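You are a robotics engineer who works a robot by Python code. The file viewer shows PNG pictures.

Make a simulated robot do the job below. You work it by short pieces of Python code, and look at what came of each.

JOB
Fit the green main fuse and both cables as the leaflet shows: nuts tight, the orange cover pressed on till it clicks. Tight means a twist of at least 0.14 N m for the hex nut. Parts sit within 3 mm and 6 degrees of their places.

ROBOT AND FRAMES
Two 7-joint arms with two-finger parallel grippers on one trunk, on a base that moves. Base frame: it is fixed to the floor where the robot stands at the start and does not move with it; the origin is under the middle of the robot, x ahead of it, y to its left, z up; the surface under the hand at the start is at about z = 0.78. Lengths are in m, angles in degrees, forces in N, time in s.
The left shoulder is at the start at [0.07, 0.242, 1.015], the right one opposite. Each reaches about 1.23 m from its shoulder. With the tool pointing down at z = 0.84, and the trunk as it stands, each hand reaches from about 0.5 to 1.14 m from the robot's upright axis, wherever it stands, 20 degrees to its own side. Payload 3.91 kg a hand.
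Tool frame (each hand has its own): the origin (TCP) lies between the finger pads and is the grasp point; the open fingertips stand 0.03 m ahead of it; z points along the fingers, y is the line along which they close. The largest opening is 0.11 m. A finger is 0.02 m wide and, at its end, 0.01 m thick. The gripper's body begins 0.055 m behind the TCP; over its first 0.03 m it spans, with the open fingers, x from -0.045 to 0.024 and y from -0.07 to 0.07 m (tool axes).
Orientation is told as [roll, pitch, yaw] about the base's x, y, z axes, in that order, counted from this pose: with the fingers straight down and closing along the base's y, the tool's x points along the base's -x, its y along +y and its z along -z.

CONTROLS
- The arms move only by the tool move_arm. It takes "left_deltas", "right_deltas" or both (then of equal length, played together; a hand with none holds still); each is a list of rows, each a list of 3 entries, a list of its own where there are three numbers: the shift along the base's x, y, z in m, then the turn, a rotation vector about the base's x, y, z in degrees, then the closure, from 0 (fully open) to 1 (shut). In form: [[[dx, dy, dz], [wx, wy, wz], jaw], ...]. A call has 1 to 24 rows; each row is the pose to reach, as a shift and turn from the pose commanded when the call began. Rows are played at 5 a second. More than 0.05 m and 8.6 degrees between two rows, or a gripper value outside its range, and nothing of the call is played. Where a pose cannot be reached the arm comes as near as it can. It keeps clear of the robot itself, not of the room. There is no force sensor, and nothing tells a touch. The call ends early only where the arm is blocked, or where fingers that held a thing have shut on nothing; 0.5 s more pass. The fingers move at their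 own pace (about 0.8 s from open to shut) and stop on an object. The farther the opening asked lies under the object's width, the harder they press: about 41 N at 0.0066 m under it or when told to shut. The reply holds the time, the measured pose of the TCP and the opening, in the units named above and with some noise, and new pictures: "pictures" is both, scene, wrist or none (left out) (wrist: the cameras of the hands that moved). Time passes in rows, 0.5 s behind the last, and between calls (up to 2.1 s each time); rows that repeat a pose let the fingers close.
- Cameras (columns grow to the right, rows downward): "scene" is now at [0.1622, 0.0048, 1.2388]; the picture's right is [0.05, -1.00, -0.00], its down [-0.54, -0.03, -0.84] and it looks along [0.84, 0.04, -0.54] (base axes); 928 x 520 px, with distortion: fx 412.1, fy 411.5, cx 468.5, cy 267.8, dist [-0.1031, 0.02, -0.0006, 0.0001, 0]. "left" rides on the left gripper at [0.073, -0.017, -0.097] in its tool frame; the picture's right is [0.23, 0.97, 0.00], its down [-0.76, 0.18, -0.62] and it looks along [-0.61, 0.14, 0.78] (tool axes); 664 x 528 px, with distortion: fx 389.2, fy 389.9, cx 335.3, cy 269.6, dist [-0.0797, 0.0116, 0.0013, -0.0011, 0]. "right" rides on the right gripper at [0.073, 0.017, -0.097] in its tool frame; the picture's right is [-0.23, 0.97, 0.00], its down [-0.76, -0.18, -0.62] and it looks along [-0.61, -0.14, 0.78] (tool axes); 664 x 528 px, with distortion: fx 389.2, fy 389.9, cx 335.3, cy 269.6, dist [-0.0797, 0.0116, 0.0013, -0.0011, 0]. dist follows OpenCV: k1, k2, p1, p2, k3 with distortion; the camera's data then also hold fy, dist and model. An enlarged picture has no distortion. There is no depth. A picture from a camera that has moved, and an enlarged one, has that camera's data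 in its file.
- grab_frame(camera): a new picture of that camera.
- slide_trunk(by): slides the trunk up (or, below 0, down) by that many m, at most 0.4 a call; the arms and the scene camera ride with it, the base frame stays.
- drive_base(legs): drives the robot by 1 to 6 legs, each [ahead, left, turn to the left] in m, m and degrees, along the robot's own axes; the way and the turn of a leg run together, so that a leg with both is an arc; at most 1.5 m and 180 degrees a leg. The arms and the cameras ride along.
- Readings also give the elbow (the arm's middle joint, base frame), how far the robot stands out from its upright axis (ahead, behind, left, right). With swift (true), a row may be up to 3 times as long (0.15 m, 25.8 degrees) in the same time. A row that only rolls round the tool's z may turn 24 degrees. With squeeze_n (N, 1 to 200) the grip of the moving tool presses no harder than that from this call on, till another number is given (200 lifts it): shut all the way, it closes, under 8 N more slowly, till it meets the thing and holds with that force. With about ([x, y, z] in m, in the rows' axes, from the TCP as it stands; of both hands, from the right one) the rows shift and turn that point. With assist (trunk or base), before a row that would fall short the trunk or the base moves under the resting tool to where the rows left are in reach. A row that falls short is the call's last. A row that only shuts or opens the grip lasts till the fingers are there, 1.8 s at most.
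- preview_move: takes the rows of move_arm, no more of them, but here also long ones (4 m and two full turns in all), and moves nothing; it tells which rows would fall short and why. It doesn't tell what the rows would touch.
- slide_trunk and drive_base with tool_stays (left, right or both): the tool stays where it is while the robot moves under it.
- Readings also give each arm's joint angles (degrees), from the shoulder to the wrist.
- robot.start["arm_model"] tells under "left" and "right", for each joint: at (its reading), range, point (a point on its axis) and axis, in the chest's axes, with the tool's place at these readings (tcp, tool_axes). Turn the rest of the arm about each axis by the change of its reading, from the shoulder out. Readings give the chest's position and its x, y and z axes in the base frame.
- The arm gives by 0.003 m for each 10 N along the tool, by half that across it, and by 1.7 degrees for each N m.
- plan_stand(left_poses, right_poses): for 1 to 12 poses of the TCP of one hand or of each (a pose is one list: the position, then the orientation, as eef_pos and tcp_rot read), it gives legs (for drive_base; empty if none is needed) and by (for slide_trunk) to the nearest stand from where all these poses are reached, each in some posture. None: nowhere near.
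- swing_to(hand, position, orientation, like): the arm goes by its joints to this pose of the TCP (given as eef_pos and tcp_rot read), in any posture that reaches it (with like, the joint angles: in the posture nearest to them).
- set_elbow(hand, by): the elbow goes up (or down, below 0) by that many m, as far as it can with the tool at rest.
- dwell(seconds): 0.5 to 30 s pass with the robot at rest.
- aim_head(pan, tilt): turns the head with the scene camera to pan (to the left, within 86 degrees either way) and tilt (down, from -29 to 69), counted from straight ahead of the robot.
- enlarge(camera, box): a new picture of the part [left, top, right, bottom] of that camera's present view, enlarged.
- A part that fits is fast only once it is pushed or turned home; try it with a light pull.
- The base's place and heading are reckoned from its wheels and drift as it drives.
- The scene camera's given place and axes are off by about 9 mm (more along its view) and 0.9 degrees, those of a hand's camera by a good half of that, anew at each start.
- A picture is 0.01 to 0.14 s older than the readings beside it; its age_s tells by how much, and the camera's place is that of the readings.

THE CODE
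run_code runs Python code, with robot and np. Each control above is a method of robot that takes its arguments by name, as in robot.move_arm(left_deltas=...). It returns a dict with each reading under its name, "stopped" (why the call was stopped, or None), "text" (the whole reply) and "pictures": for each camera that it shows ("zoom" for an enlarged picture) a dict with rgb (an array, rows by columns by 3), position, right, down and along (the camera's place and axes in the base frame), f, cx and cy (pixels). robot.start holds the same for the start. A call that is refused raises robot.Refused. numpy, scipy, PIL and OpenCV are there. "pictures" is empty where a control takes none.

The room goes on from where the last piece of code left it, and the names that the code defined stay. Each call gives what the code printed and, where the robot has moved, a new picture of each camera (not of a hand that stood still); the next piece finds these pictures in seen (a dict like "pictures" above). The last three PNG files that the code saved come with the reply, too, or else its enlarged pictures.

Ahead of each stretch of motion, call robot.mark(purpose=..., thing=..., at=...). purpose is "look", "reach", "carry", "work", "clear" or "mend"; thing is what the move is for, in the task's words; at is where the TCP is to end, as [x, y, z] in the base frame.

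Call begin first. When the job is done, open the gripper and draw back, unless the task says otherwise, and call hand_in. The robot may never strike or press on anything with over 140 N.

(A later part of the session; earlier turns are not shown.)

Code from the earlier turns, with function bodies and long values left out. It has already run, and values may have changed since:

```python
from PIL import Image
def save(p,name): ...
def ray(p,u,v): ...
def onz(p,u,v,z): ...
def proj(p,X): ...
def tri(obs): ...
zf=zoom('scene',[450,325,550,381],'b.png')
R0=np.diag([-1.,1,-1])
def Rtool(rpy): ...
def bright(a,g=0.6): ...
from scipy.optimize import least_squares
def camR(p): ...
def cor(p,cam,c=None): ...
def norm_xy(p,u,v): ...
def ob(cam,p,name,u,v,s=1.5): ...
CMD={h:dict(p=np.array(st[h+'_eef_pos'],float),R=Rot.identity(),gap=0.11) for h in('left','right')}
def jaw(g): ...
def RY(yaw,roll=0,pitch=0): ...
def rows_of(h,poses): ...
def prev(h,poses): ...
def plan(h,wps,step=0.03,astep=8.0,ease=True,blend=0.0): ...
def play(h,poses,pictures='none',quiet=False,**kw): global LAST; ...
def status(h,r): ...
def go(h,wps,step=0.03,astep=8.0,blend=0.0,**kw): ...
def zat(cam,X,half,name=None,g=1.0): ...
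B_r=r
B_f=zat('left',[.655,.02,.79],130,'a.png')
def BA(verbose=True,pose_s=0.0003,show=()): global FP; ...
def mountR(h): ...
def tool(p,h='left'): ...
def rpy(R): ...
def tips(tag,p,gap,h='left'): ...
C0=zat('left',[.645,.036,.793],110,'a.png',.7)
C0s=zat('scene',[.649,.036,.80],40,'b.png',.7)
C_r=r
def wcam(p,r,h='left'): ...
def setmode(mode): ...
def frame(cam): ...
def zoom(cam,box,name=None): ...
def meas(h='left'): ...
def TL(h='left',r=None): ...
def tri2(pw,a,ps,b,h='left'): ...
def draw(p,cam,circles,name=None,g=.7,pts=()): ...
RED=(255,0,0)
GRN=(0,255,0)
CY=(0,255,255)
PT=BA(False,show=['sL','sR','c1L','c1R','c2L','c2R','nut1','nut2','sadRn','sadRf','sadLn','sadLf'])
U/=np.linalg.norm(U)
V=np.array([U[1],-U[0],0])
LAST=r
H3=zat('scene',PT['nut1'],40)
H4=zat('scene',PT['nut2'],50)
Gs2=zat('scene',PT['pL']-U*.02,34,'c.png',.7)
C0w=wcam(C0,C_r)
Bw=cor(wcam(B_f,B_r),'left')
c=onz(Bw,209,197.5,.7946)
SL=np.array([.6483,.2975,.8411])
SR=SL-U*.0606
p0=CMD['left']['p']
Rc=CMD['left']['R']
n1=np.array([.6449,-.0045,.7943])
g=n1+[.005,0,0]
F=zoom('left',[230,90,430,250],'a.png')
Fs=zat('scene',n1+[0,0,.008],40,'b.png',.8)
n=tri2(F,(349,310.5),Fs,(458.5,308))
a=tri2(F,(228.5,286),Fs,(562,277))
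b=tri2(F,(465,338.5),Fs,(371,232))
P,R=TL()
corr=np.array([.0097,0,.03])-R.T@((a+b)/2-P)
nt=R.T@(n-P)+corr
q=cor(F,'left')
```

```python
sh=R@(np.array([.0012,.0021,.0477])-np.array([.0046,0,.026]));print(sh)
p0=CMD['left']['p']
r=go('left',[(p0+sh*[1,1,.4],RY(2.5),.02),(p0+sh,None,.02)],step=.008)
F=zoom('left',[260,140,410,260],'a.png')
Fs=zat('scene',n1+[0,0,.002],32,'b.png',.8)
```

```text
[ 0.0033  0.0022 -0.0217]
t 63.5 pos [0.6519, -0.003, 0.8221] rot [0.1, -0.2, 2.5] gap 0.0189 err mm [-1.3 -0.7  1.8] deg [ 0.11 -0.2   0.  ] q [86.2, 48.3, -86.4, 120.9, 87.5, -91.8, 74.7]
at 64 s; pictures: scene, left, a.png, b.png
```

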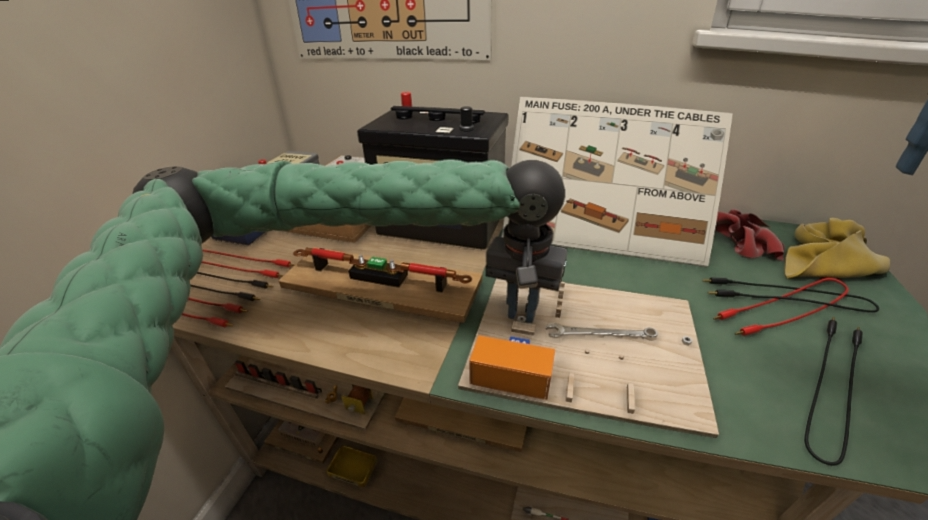

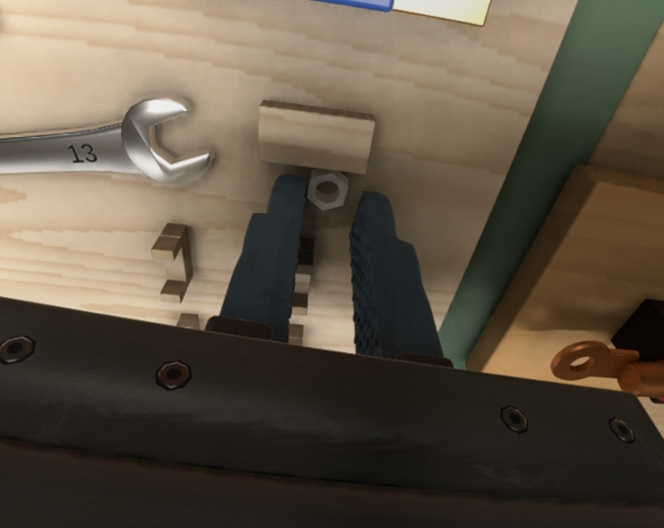

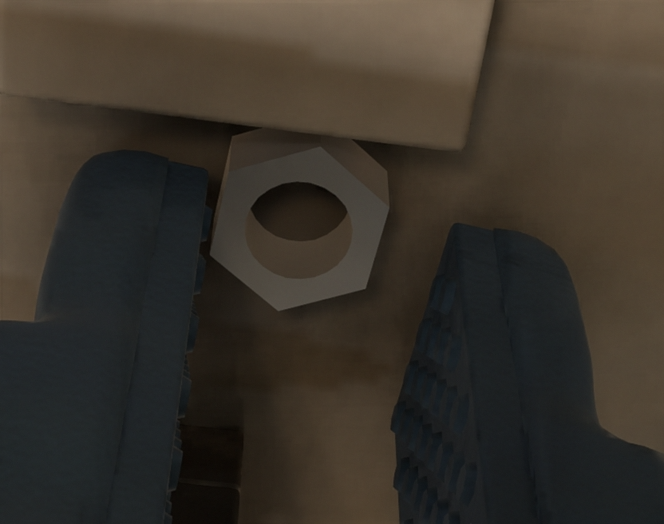

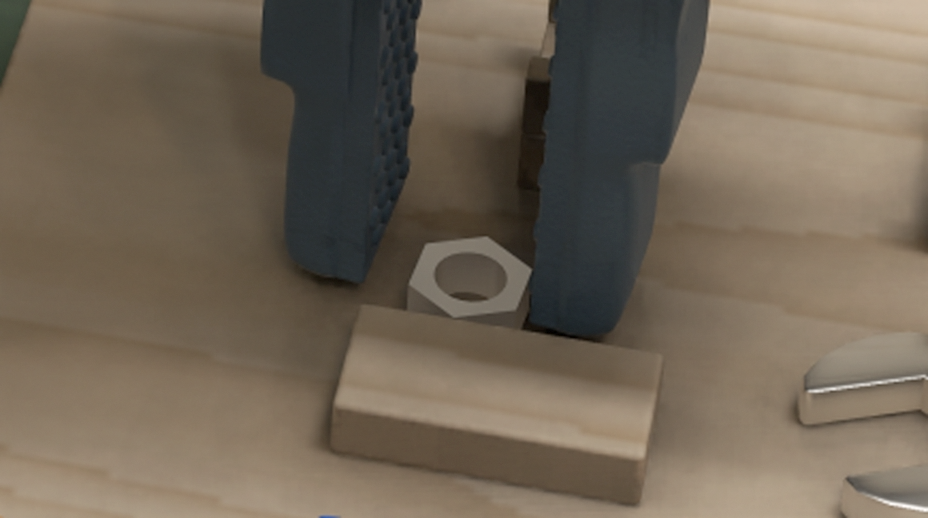

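```python
n=tri2(F,(299,230.5),Fs,(471,277));a=tri2(F,(208,169),Fs,(531,324));b=tri2(F,(454,222.5),Fs,(361,283))
P,R=TL();corr=np.array([.0097,0,.03])-R.T@((a+b)/2-P);nt=R.T@(n-P)+corr;print('nut tool',nt)
sh=R@(nt-np.array([.0052,0,.026]));print(sh)
c=CMD['left'];p1=c['p']+np.clip(sh,-.002,.002)
r=play('left',[(p1,c['R'],.02),(p1,c['R'],0.0)],squeeze_n=30)
F=zoom('left',[260,140,410,260],'a.png')
Fs=zat('scene',n1+[0,0,.002],32,'b.png',.8)
```

```text
world [ 0.6445 -0.0052  0.7947] tool [ 0.0076 -0.002   0.0273] miss mm 0.81
world [ 0.6427 -0.0133  0.7916] tool [ 0.0097 -0.01    0.0304] miss mm 0.84
world [0.6423 0.0074 0.7913] tool [0.0093 0.0108 0.0308] miss mm 0.93
nut tool [ 0.0078 -0.0024  0.0267]
[-0.0024 -0.0025 -0.0007]
t 64.8 pos [0.6501, -0.0066, 0.8211] rot [0.3, -0.1, 2.2] gap 0.0119 err mm [-1.1 -2.3  1.5] deg [ 0.3  -0.09 -0.3 ] q [86.2, 48.0, -86.5, 121.0, 87.5, -92.0, 75.1]
at 65 s; pictures: scene, left, a.png, b.png
```

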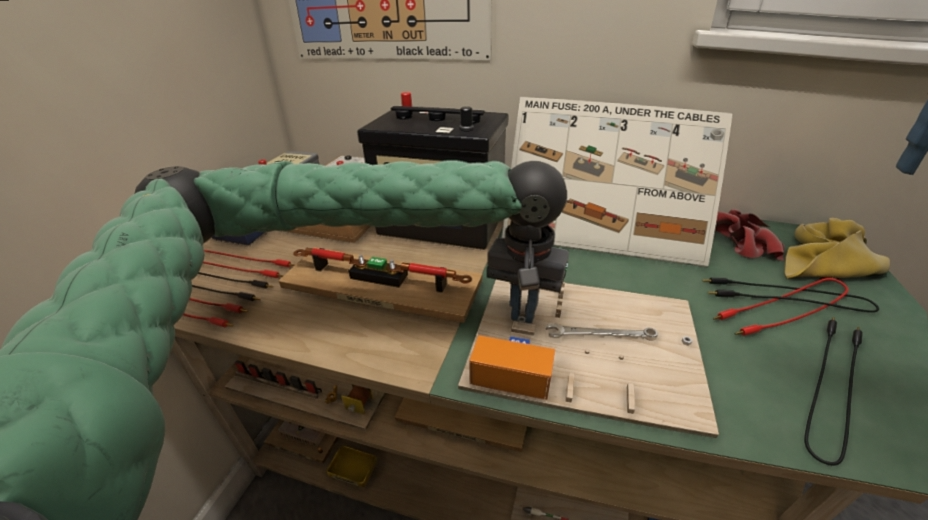

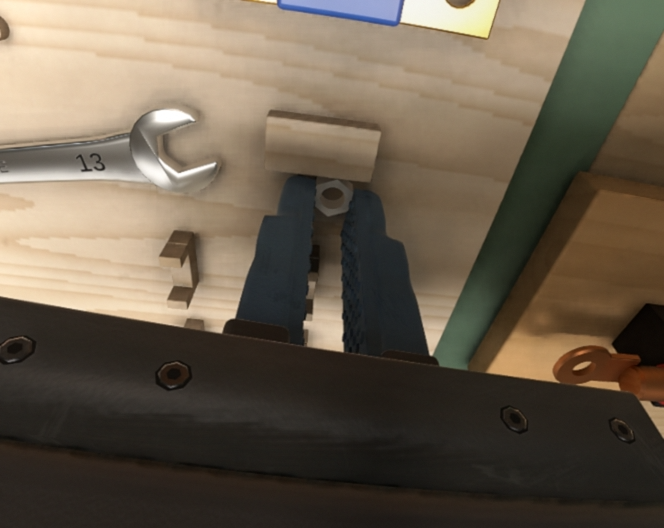

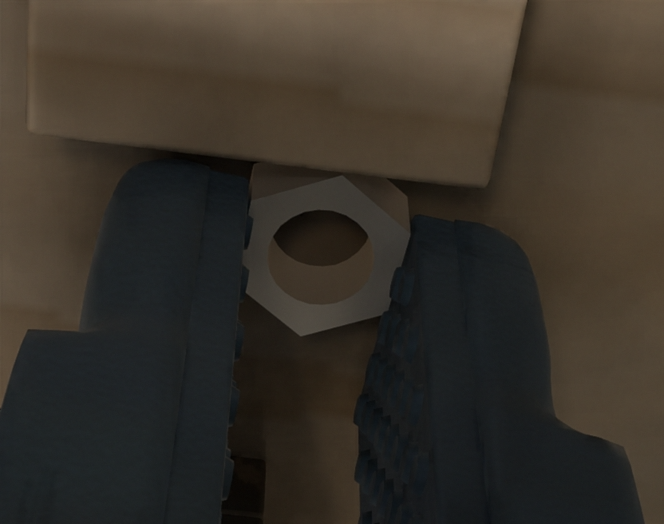

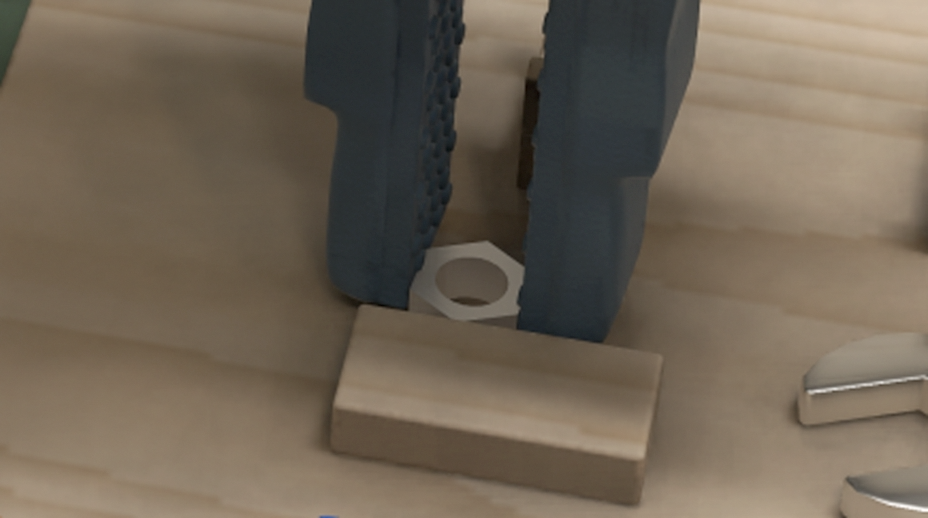

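```python
n=tri2(F,(320,257),Fs,(471.5,281));P,R=TL();NT=R.T@(n-P)
NT=np.array([.0058,0,.026])
Rg=RY(36.6);tg=SR+[0,0,.0065+.007]-(Rg.as_matrix()@R0)@NT
robot.mark(purpose='carry',thing='hex nut',at=list(map(float,tg-[0,0,.009])))
p0=CMD['left']['p'];off=np.array([-.001,-.0015,.002])
r=go('left',[(p0+[.0005,0,.035],None,None),(p0+[.003,.04,.075],RY(8),None),(np.r_[tg[:2],.902]-[0,.03,0],RY(34),None),(tg-off,Rg,None)],step=.022,blend=1)
G=zoom('left',[240,110,430,262]);Image.fromarray(bright(G['rgb'],.7)).save('a.png')
Gs=zat('scene',SR+U*.015,36,'b.png',.7)
```

```text
world [ 0.6437 -0.0061  0.7951] tool [0.0064 0.0006 0.026 ] miss mm 1.93
t 68.9 pos [0.6598, 0.2423, 0.8784] rot [0.0, 0.1, 36.7] gap 0.0119 err mm [-1.2  0.  -0.2] deg [-0.06  0.08  0.1 ] q [88.9, 70.4, -83.0, 117.3, 92.2, -95.2, 83.5]
at 69 s; pictures: scene, left, a.png, b.png
```

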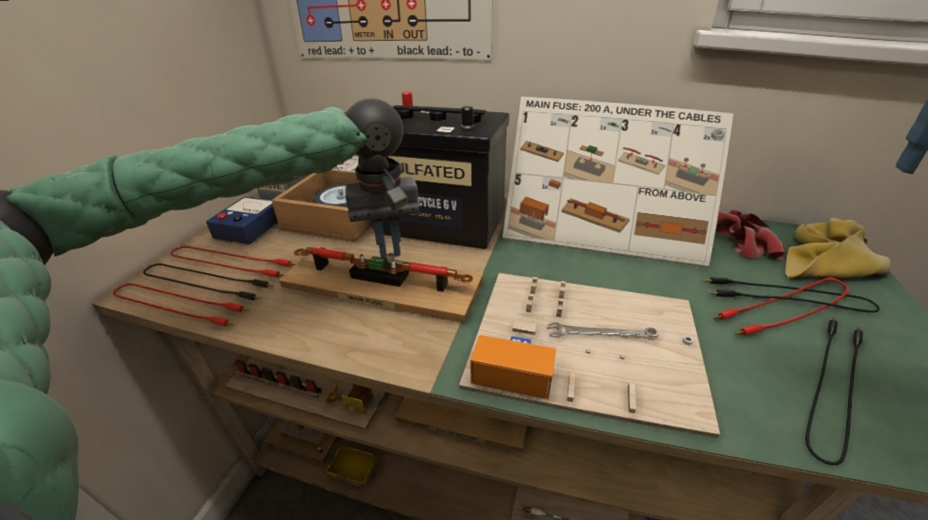

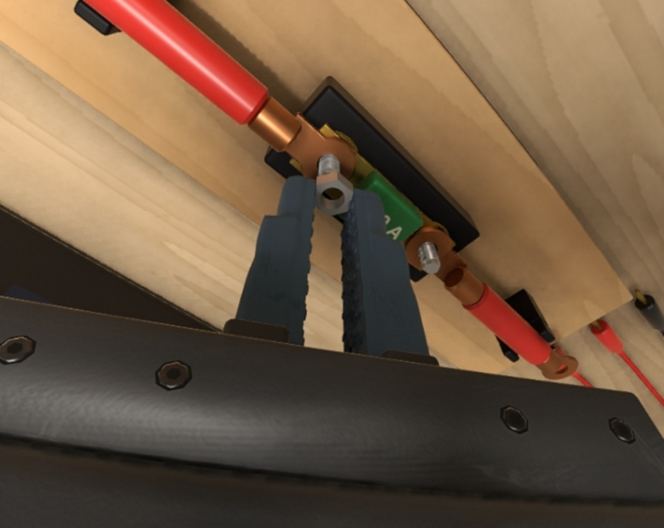

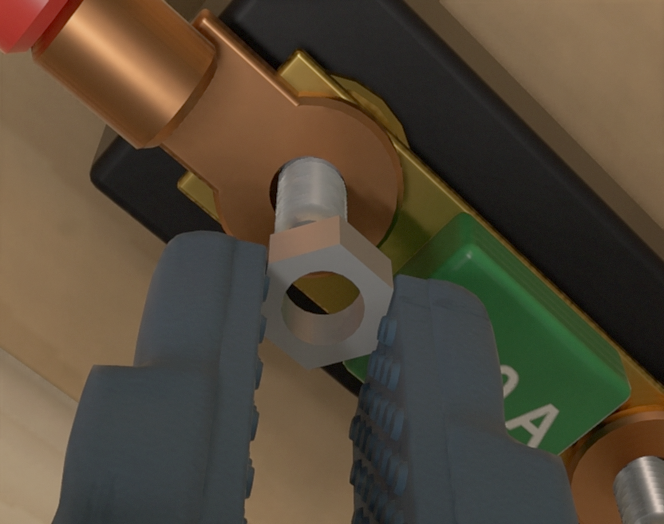

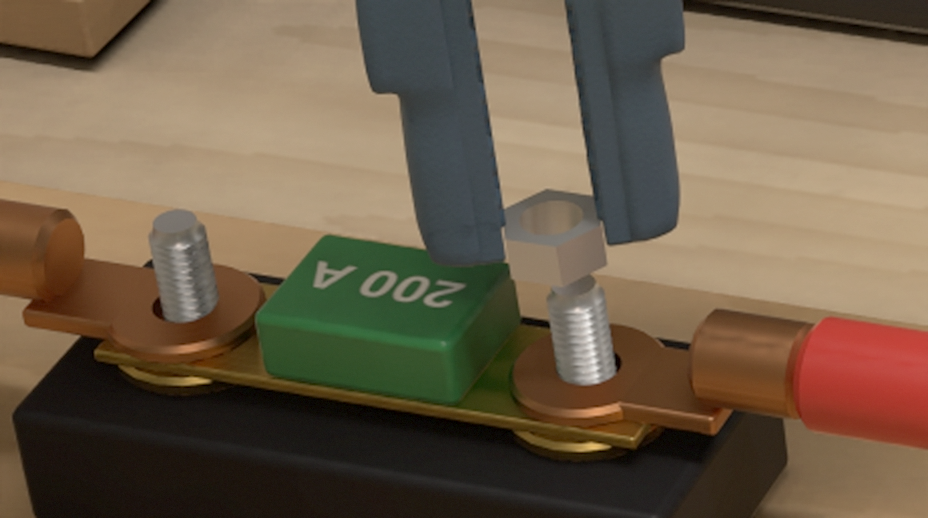

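```python
G2=zoom('left',[375,215,485,302]);G3=zoom('left',[278,135,388,222])
n=tri2(G,(323,309),Gs,(553,215))
Image.fromarray(np.hstack([draw(G2,'left',[(SL,.003,RED)]),draw(G3,'left',[(SR,.003,RED),(SR-[0,0,.0143],.004,GRN),(n,.0042,CY)])])).save('a.png')
print(proj(cor(Gs,'scene'),SL),proj(cor(Gs,'scene'),SR),proj(cor(G2,'left'),SL),proj(cor(G3,'left'),SR))
```

```text
world [0.6551 0.2388 0.852 ] tool [ 0.0058 -0.      0.0265] miss mm 0.36
[176.5363 219.1269] [574.3633 282.1004] [337.8526 328.474 ] [313.6172 287.749 ]
at 69 s; pictures: a.png
```

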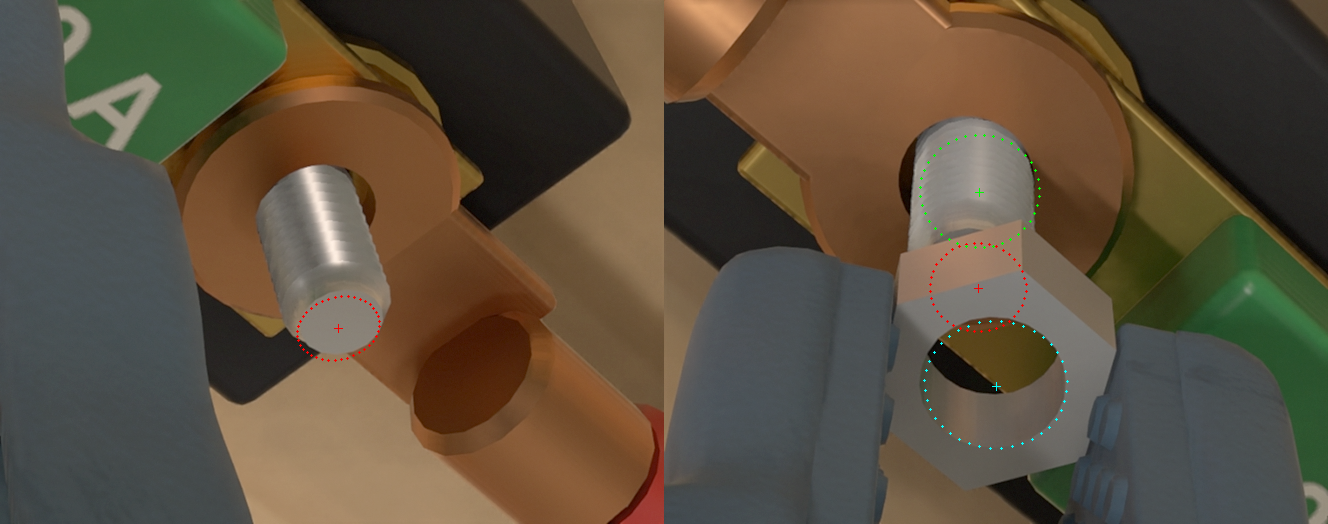

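```python
sl=tri2(G2,(338,323),Gs,(175.5,219));sr=tri2(G3,(307,273),Gs,(573.5,282));n=tri2(G3,(329,384),Gs,(553,215));d=sr-n;print(d,sl-U*.0606-n)
p0=CMD['left']['p'];Rc=CMD['left']['R'];sh=np.r_[d[:2]*.9,d[2]+.0065+.0012]
r=play('left',[(p0+sh*[1,1,.5],Rc,0),(p0+sh,Rc,0),(p0+sh,Rc,0)])
G2=zoom('left',[385,225,495,312]);G3=zoom('left',[278,135,388,222])
Gs=zat('scene',SR+U*.015,36,'b.png',.7)
Image.fromarray(np.hstack([draw(G2,'left',[(sl,.003,RED)]),draw(G3,'left',[(sr,.003,RED),(sr-[0,0,.0143],.004,GRN)])])).save('a.png')
print(proj(cor(Gs,'scene'),sl),proj(cor(Gs,'scene'),sr),proj(cor(G2,'left'),sl),proj(cor(G3,'left'),sr))
```

```text
world [0.648  0.2972 0.8413] tool [-0.0234  0.0511  0.0371] miss mm 0.42
world [0.6546 0.2364 0.8418] tool [ 0.0076 -0.0016  0.0366] miss mm 0.82
world [0.6551 0.2388 0.852 ] tool [ 0.0059 -0.      0.0264] miss mm 0.36
[-0.0004 -0.0023 -0.0102] [-0.     -0.0017 -0.0107]
t 69.9 pos [0.6596, 0.2396, 0.878] rot [0.0, 0.1, 36.7] gap 0.0119 err mm [-1.  -0.6  1.9] deg [-0.06  0.08  0.1 ] q [88.8, 70.2, -82.9, 117.5, 92.1, -95.1, 83.9]
[176.2287 220.0503] [576.0013 282.2939] [297.4846 291.3561] [338.9528 310.8077]
at 70 s; pictures: scene, left, b.png, a.png
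```

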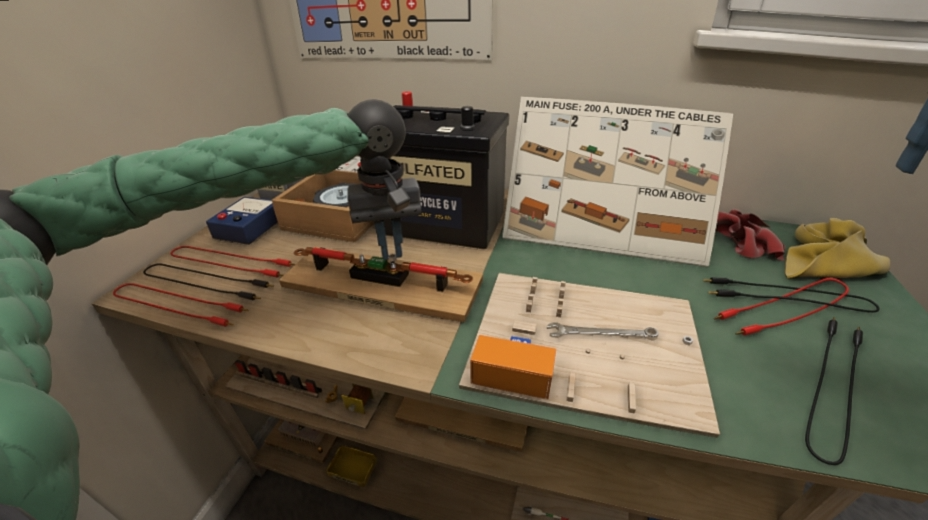

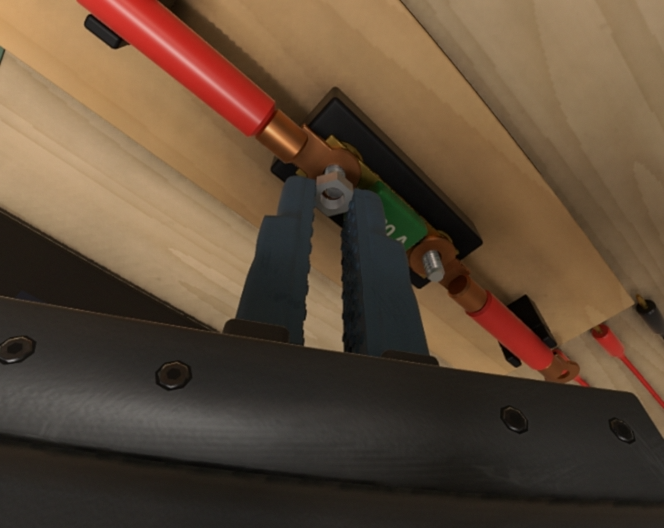

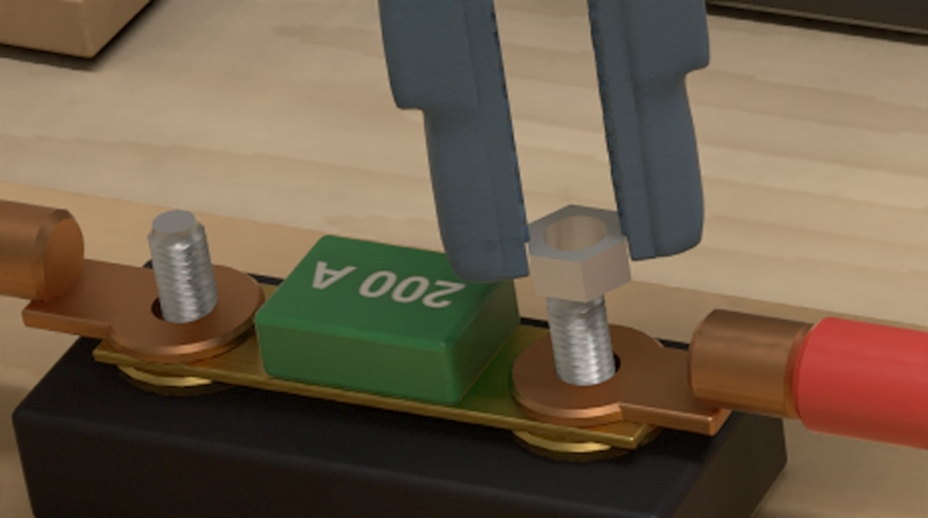

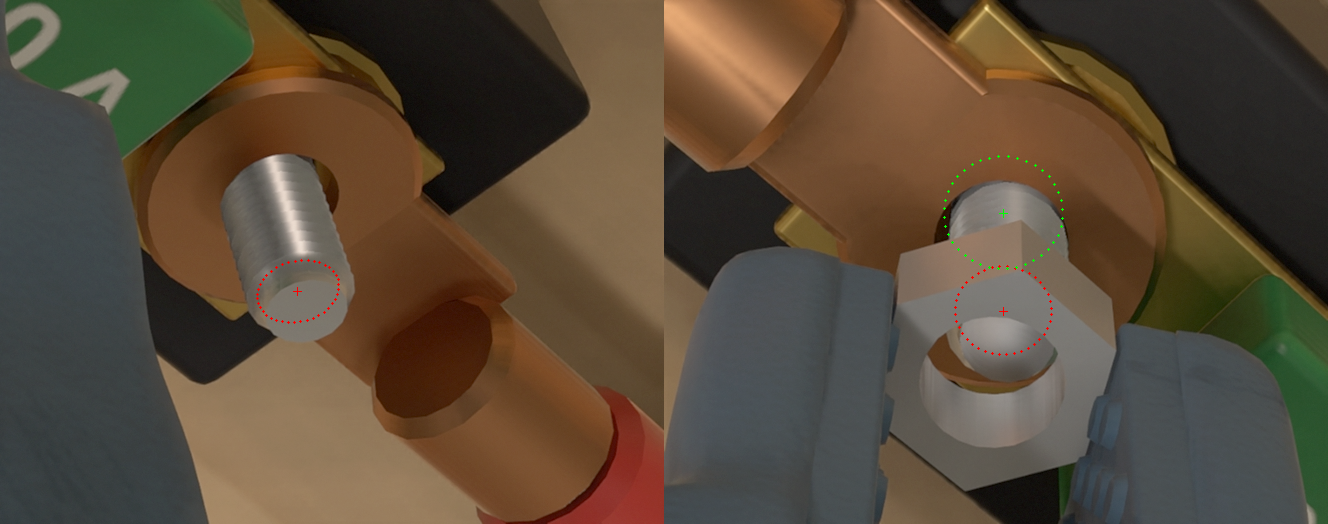

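```python
sl=tri2(G2,(306,311),Gs,(175.5,219));sr=tri2(G3,(344,338),Gs,(573.5,282));n=tri2(G3,(329,384),Gs,(575.5,232.5));d=sr-n;print(d,sl-U*.0606-n)
```

```text
world [0.6484 0.2983 0.8414] tool [-0.0262  0.0537  0.0366] miss mm 1.35
world [0.6562 0.2383 0.8404] tool [0.0035 0.001  0.0376] miss mm 0.61
world [0.6559 0.2366 0.8492] tool [ 0.0047 -0.0002  0.0288] miss mm 0.6
[ 0.0003  0.0017 -0.0088] [-0.0004  0.0015 -0.0078]
at 70 s; pictures: none, as the robot has not moved
```

```python
p0=CMD['left']['p'];Rc=CMD['left']['R']
r=play('left',[(p0+[0,.0011,-z],Rc,0) for z in(.0003,.0012,.0026,.004)])
def look(name_w='a.png',name_s='b.png',X=None):
    global G3,Gs
    G3=zoom('left',[278,135,388,222]);Gw=zoom('left',[213,95,453,285])
    Image.fromarray(bright(np.hstack([G3['rgb'],Gw['rgb']]),.7)).save(name_w)
    Gs=zat('scene',SR+U*.015 if X is None else X,36,name_s,.7)
look()
```

```text
t 71.2 pos [0.6583, 0.2386, 0.875] rot [0.0, 0.1, 36.7] gap 0.0119 err mm [-2.3 -2.7  2.9] deg [-0.06  0.08  0.1 ] q [88.6, 70.3, -83.0, 117.6, 91.9, -94.9, 83.9]
at 71 s; pictures: scene, a.png, b.png
```

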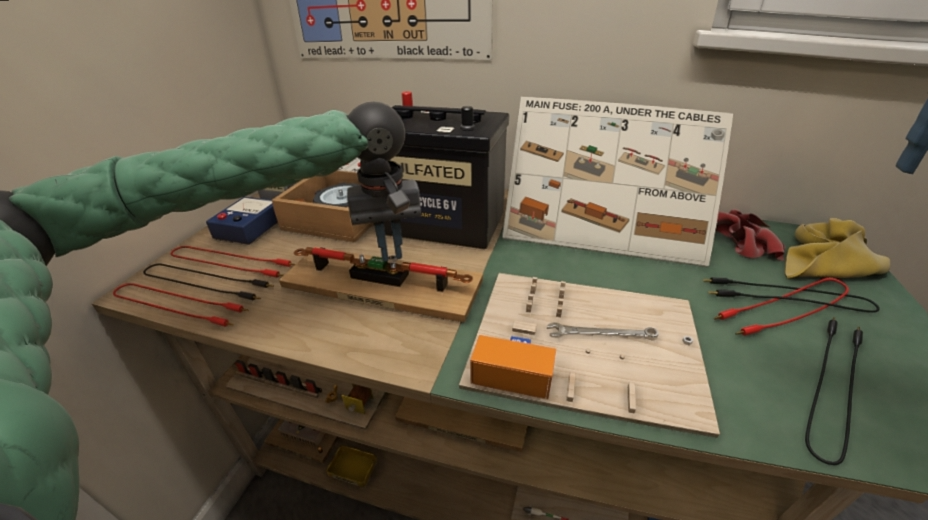

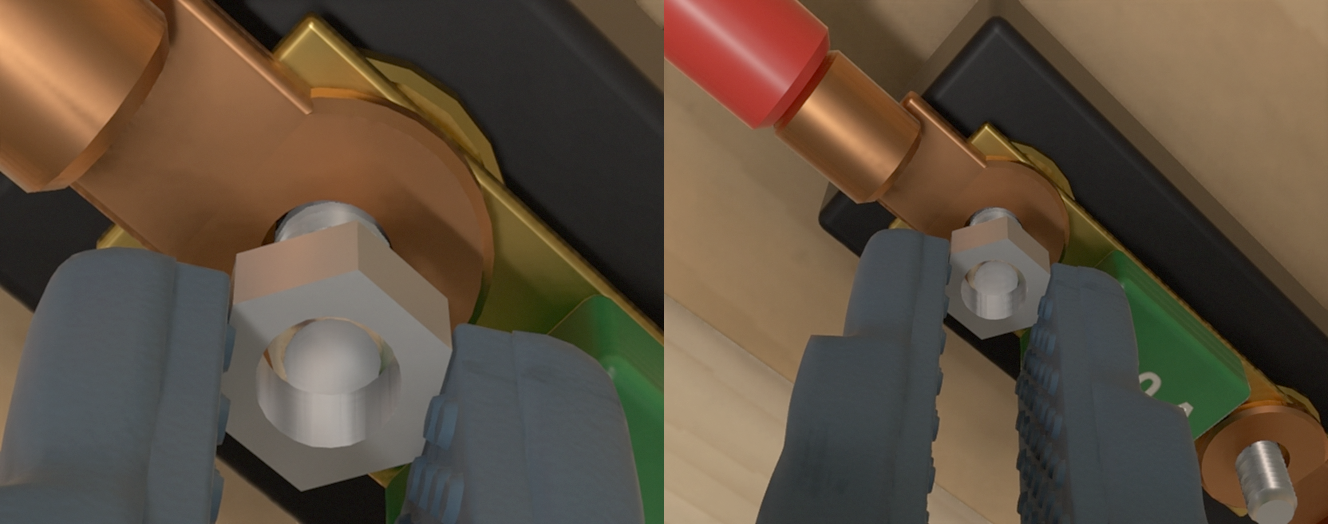

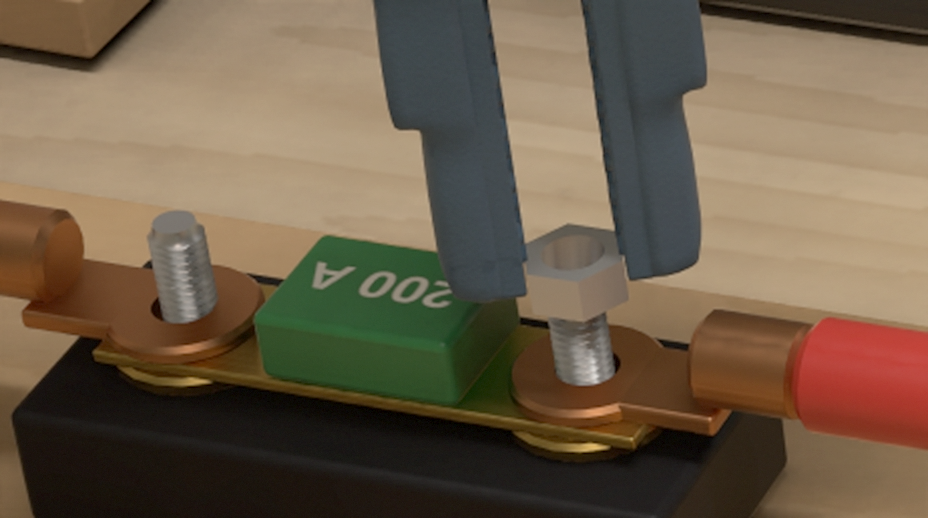

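```python
def yaw_of(h='left'): return CMD[h]['R'].as_euler('xyz',degrees=True)[2]
def twist(ang,nt,dz=0,step=8.4,gap=0,dxy=(0,0),h='left'):
    c=CMD[h];ax=c['p']+c['R'].as_matrix()@R0@np.array([nt[0],nt[1],0])
    n=int(np.ceil(abs(ang)/step));out=[]
    for i in range(1,n+1):
        Rz=RY(ang*i/n)
        out.append((ax+Rz.apply(c['p']-ax)+np.array([dxy[0],dxy[1],dz])*i/n,Rz*c['R'],gap))
    return out
sr=tri2(G3,(332,360),Gs,(573.5,282));n=tri2(G3,(329,384),Gs,(573,251));print(sr-n)
robot.mark(purpose='work',thing='hex nut',at=list(map(float,SR+[0,0,.02])))
r=play('left',twist(-120,NT,dz=-.0015))
look()
```

```text
world [0.6547 0.2367 0.8419] tool [0.004  0.0006 0.0331] miss mm 0.35
world [0.6538 0.2353 0.8479] tool [0.0055 0.0001 0.0271] miss mm 0.35
[ 0.0009  0.0013 -0.006 ]
t 74.7 pos [0.6554, 0.2295, 0.8721] rot [-0.3, 0.2, -83.8] gap 0.0119 err mm [-1.2 -2.5  1.5] deg [ 0.17  0.32 -0.4 ] q [88.8, 69.7, -83.4, 118.3, 91.8, -95.0, -35.2]
at 75 s; pictures: scene, left, a.png, b.png
```

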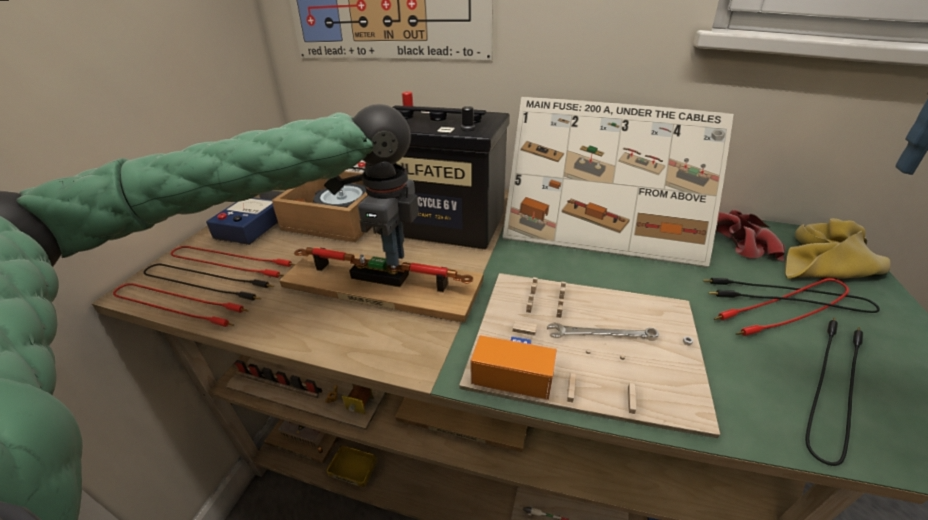

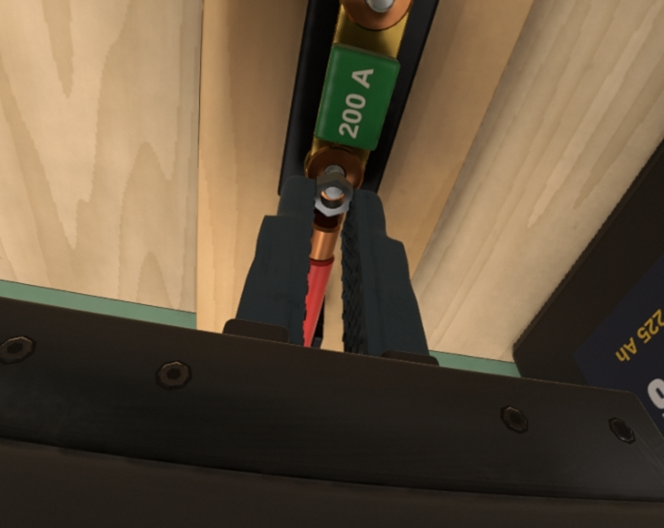

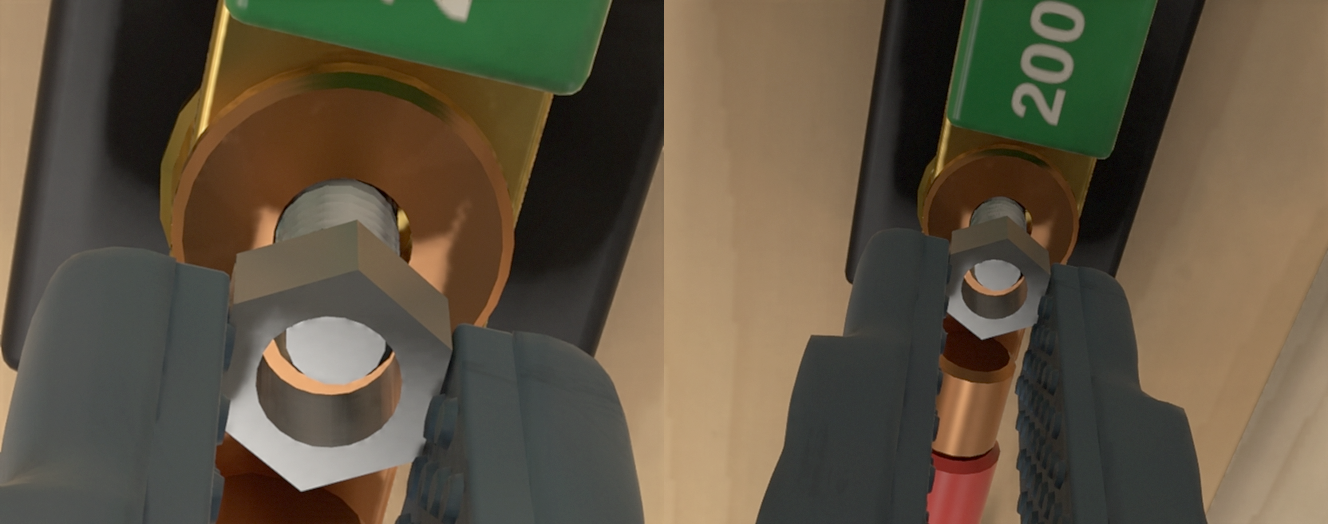

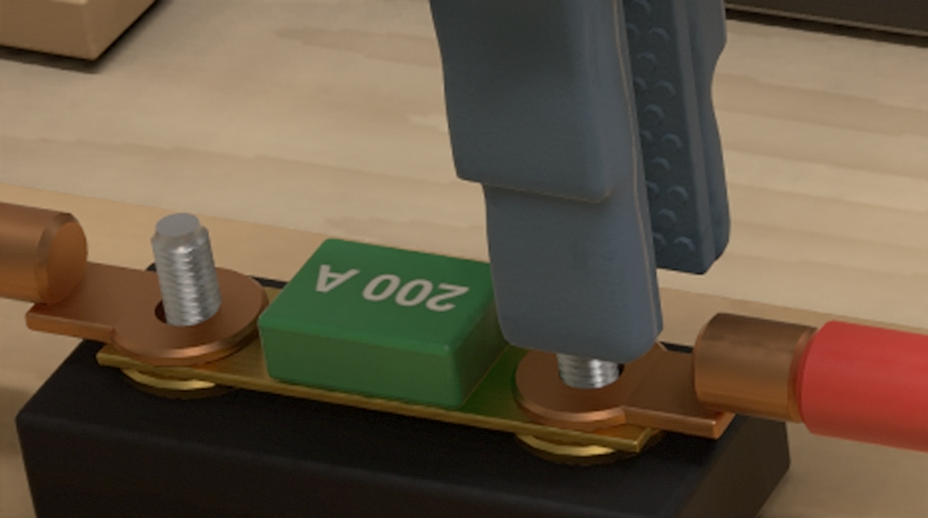

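```python
def corner(sx,sy,gap=None):
    gap=LAST['left_finger_gap'] if gap is None else gap
    return np.array([sx*.00975,sy*(gap/2+.00083),.03])
def locate(wobs,ps=None,sobs=(),sref=None,nt=None,ref=None,r=None):
    P,R=TL('left',r)
    qs=cor(ps,'scene') if ps is not None else None
    ds=(np.array(sref[1:])-proj(qs,sref[0])) if sref else 0
    def res(x):
        o=[]
        for p,X,u,v in wobs: o+=list((proj(cor(p,'left'),X-x)-[u,v])/p['f']*.14/.0001)
        for T,u,v in sobs: o+=list((proj(qs,P+x+R@T)+ds-[u,v])/ps['f']*.74/.00015)
        return np.r_[o,x/.0015]
    s=least_squares(res,np.zeros(3),x_scale=.001);Pt=P+s.x
    print('true-reading mm',(s.x*1000).round(1),'true-cmd',((Pt-CMD['left']['p'])*1000).round(1),'res',s.fun[:-3].round(1))
    if nt is not None:
        d=Pt+R@nt-ref;print('point-ref mm',(d*1000).round(2),'in tool',(R.T@d*1000).round(2))
    return Pt
SL=np.array([.6483,.2975,.8411]);SR=SL-U*.0607
Pt=locate([(G3,SR,336,340)],Gs,[(corner(-1,1),702,274)],(SL,179,221.5),NT,SR)
G4=zoom('left',[326,0,436,87]);
q=dict(G3);q['position']=G3['position']+Pt-TL()[0];q4=dict(G4);q4['position']=q['position']
nn=Pt+TL()[1]@NT
Image.fromarray(np.hstack([draw(q4,'left',[(SL,.003,RED)]),draw(q,'left',[(SR,.003,RED),(SR-[0,0,.0143],.004,GRN),(nn,.0042,CY),(nn-[0,0,.0065],.0042,CY)])])).save('a.png')
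```

```text
true-reading mm [ 0.6  1.3 -0.2] true-cmd [-0.6 -1.3  1.3] res [ 1.2  2.   2.8 -2. ]
point-ref mm [-0.15 -0.6   4.85] in tool [-0.57 -0.24 -4.85]
at 75 s; pictures: a.png
```

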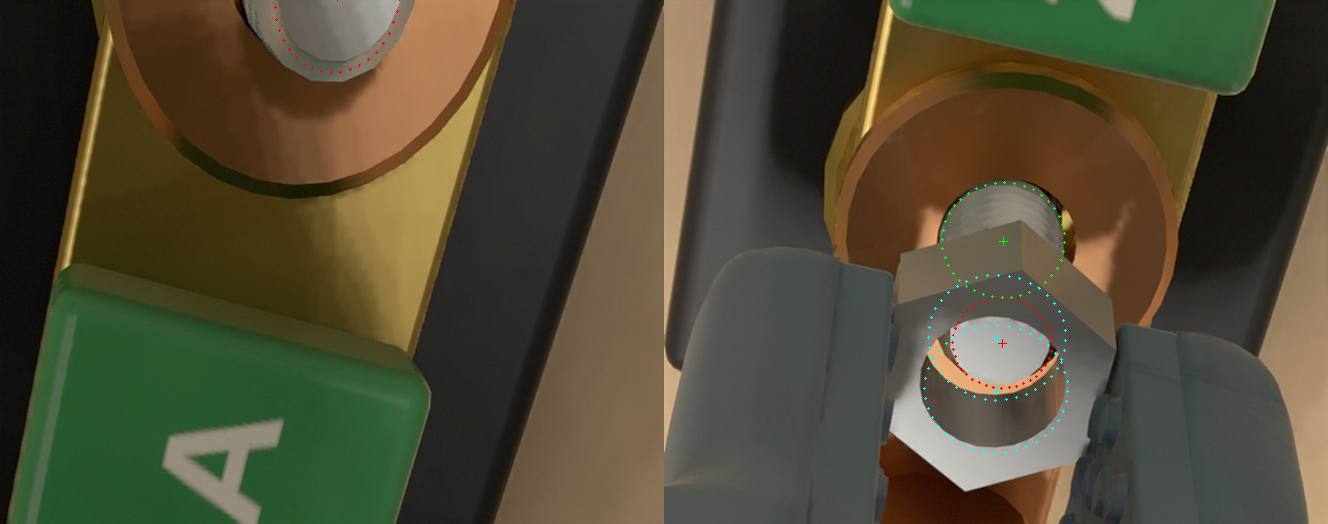

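```python
p0=CMD['left']['p'];Rc=CMD['left']['R']
r=play('left',[(p0+U*.0004-[0,0,z],Rc,0) for z in(.001,.002,.002)])
look()
```

```text
t 75.5 pos [0.6554, 0.2294, 0.8718] rot [-0.3, 0.2, -83.8] gap 0.0119 err mm [-1.2 -3.   3.2] deg [ 0.17  0.32 -0.4 ] q [88.9, 69.8, -83.6, 118.3, 91.8, -94.9, -35.2]
at 76 s; pictures: scene, a.png, b.png
```

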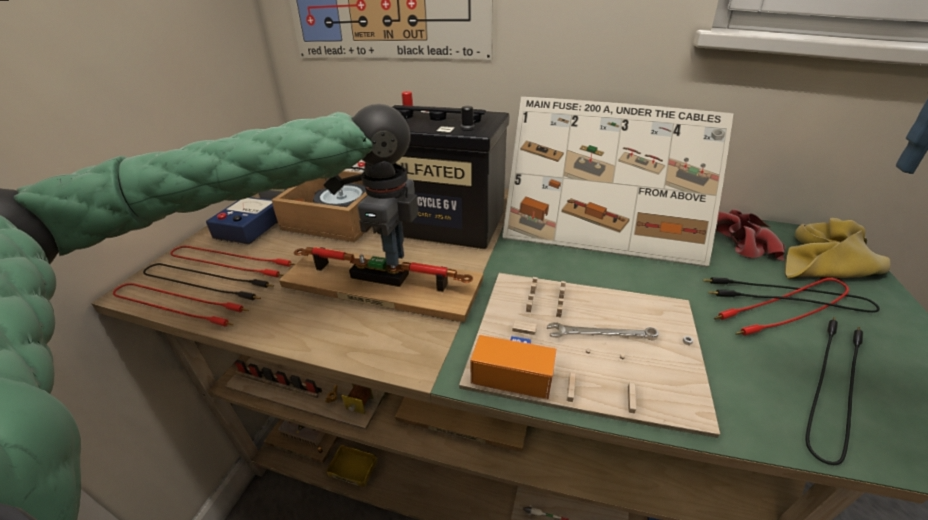

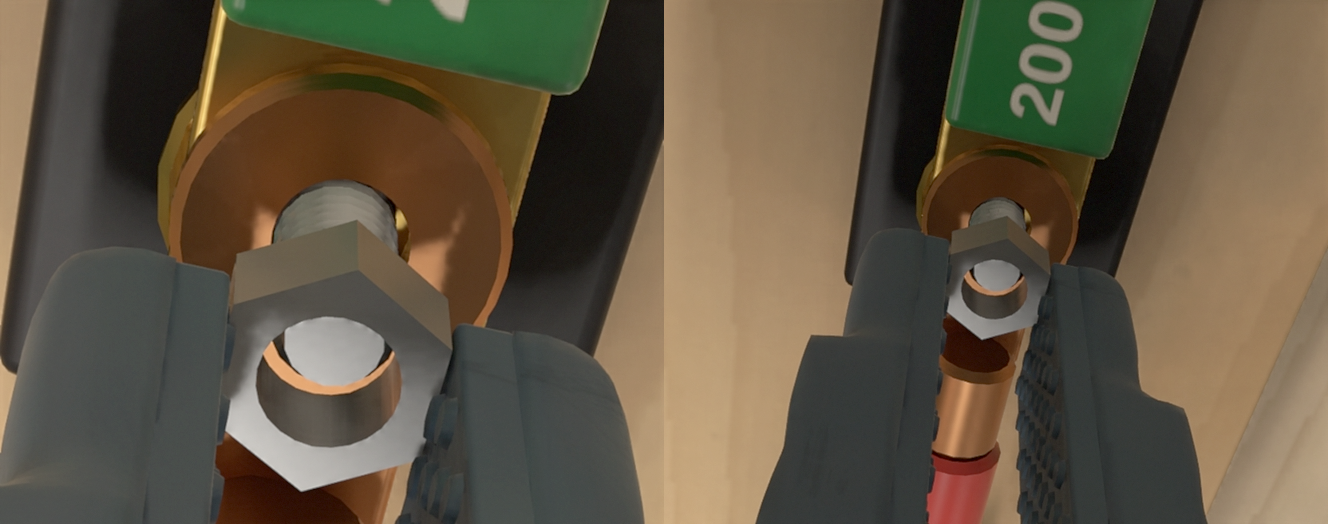

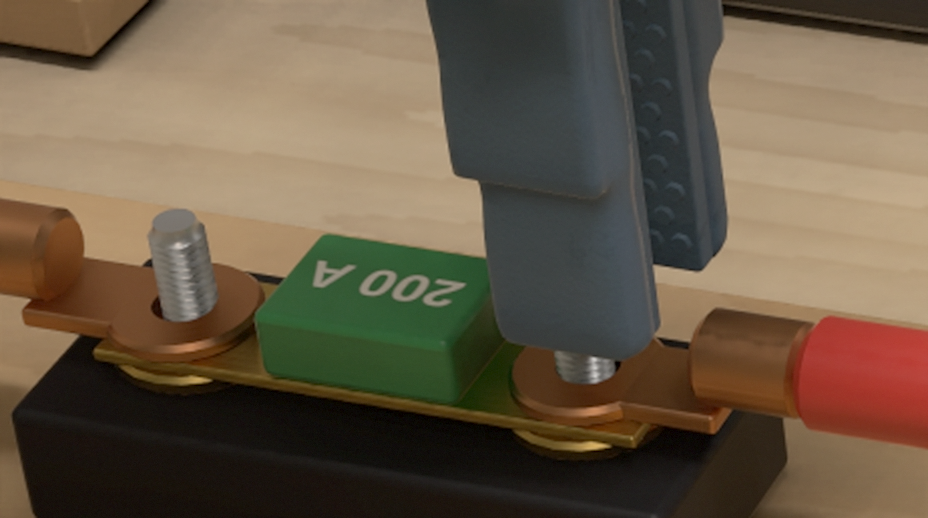

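```python
Gprev=G3
r=play('left',twist(-126,[.0061,0],dz=.0007))
look();print(LAST['text'].split('\n')[11])
```

```text
t 79.0 pos [0.6505, 0.2395, 0.8709] rot [0.1, -0.1, 150.6] gap 0.0119 err mm [-0.1 -2.   1.6] deg [-0.04  0.14  0.  ] q [86.9, 70.9, -81.4, 118.7, 91.6, -95.2, -161.8]
left joints allow a turn about the tool's z of: [10.0, -330.0]
at 79 s; pictures: scene, left, a.png, b.png
```

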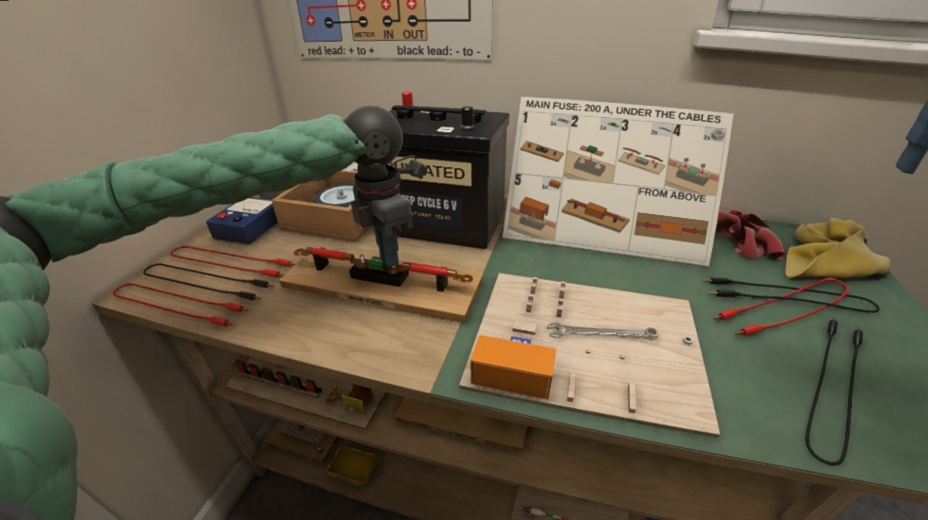

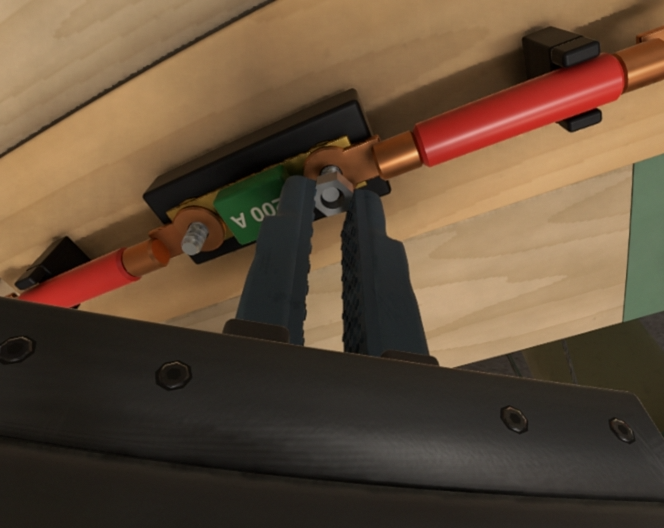

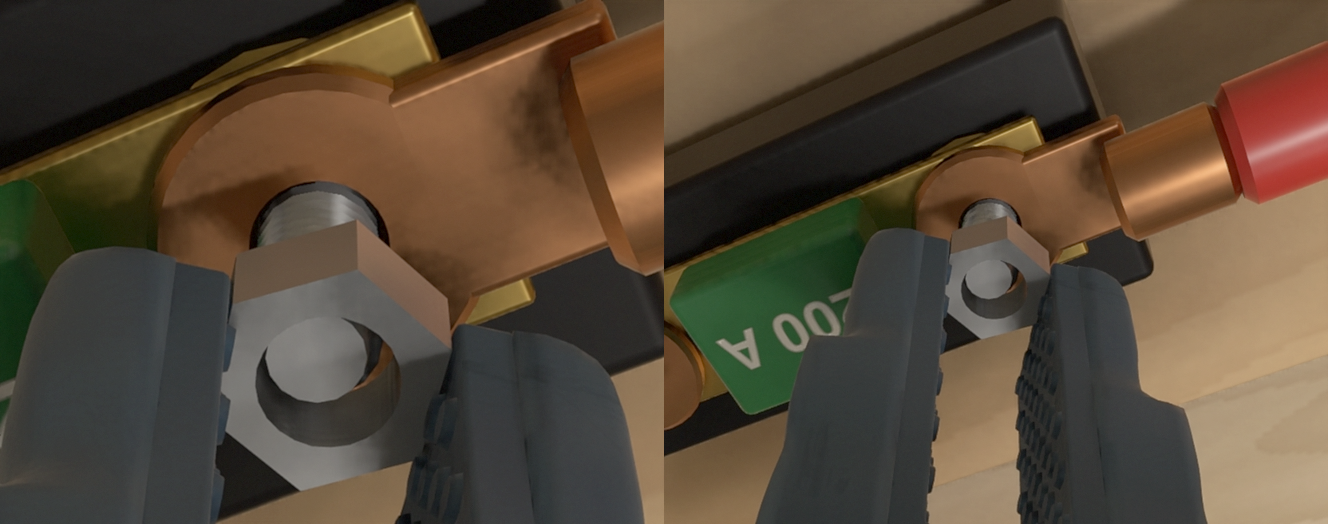

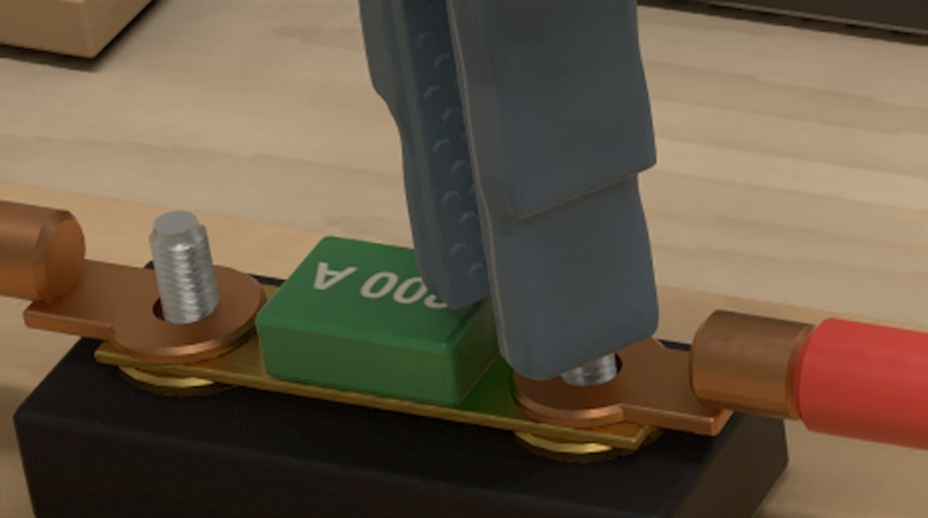

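```python
G4=zoom('left',[140,195,250,282]);Gs4=zat('scene',SR+[0,0,.003],22)
im=np.zeros((524,664+928,3),np.uint8);im[:,:664]=bright(G4['rgb'],.8);im[:518,664:]=draw(Gs4,'scene',[],g=.55,pts=[(TL()[0]+TL()[1]@corner(sx,sy),RED) for sx in(1,-1) for sy in(1,-1)]);Image.fromarray(im).save('a.png')
for sx in(1,-1):
    for sy in(1,-1):print(sx,sy,proj(cor(Gs,'scene'),TL()[0]+TL()[1]@corner(sx,sy)))
G5=zoom('left',[308,178,358,218]);Image.fromarray(bright(G5['rgb'],.6)).save('b.png')
```

```text
1 1 [631.5121 296.6518]
1 -1 [582.4204 253.4643]
-1 1 [504.8795 348.208 ]
-1 -1 [456.6825 303.8046]
at 79 s; pictures: a.png, b.png
```

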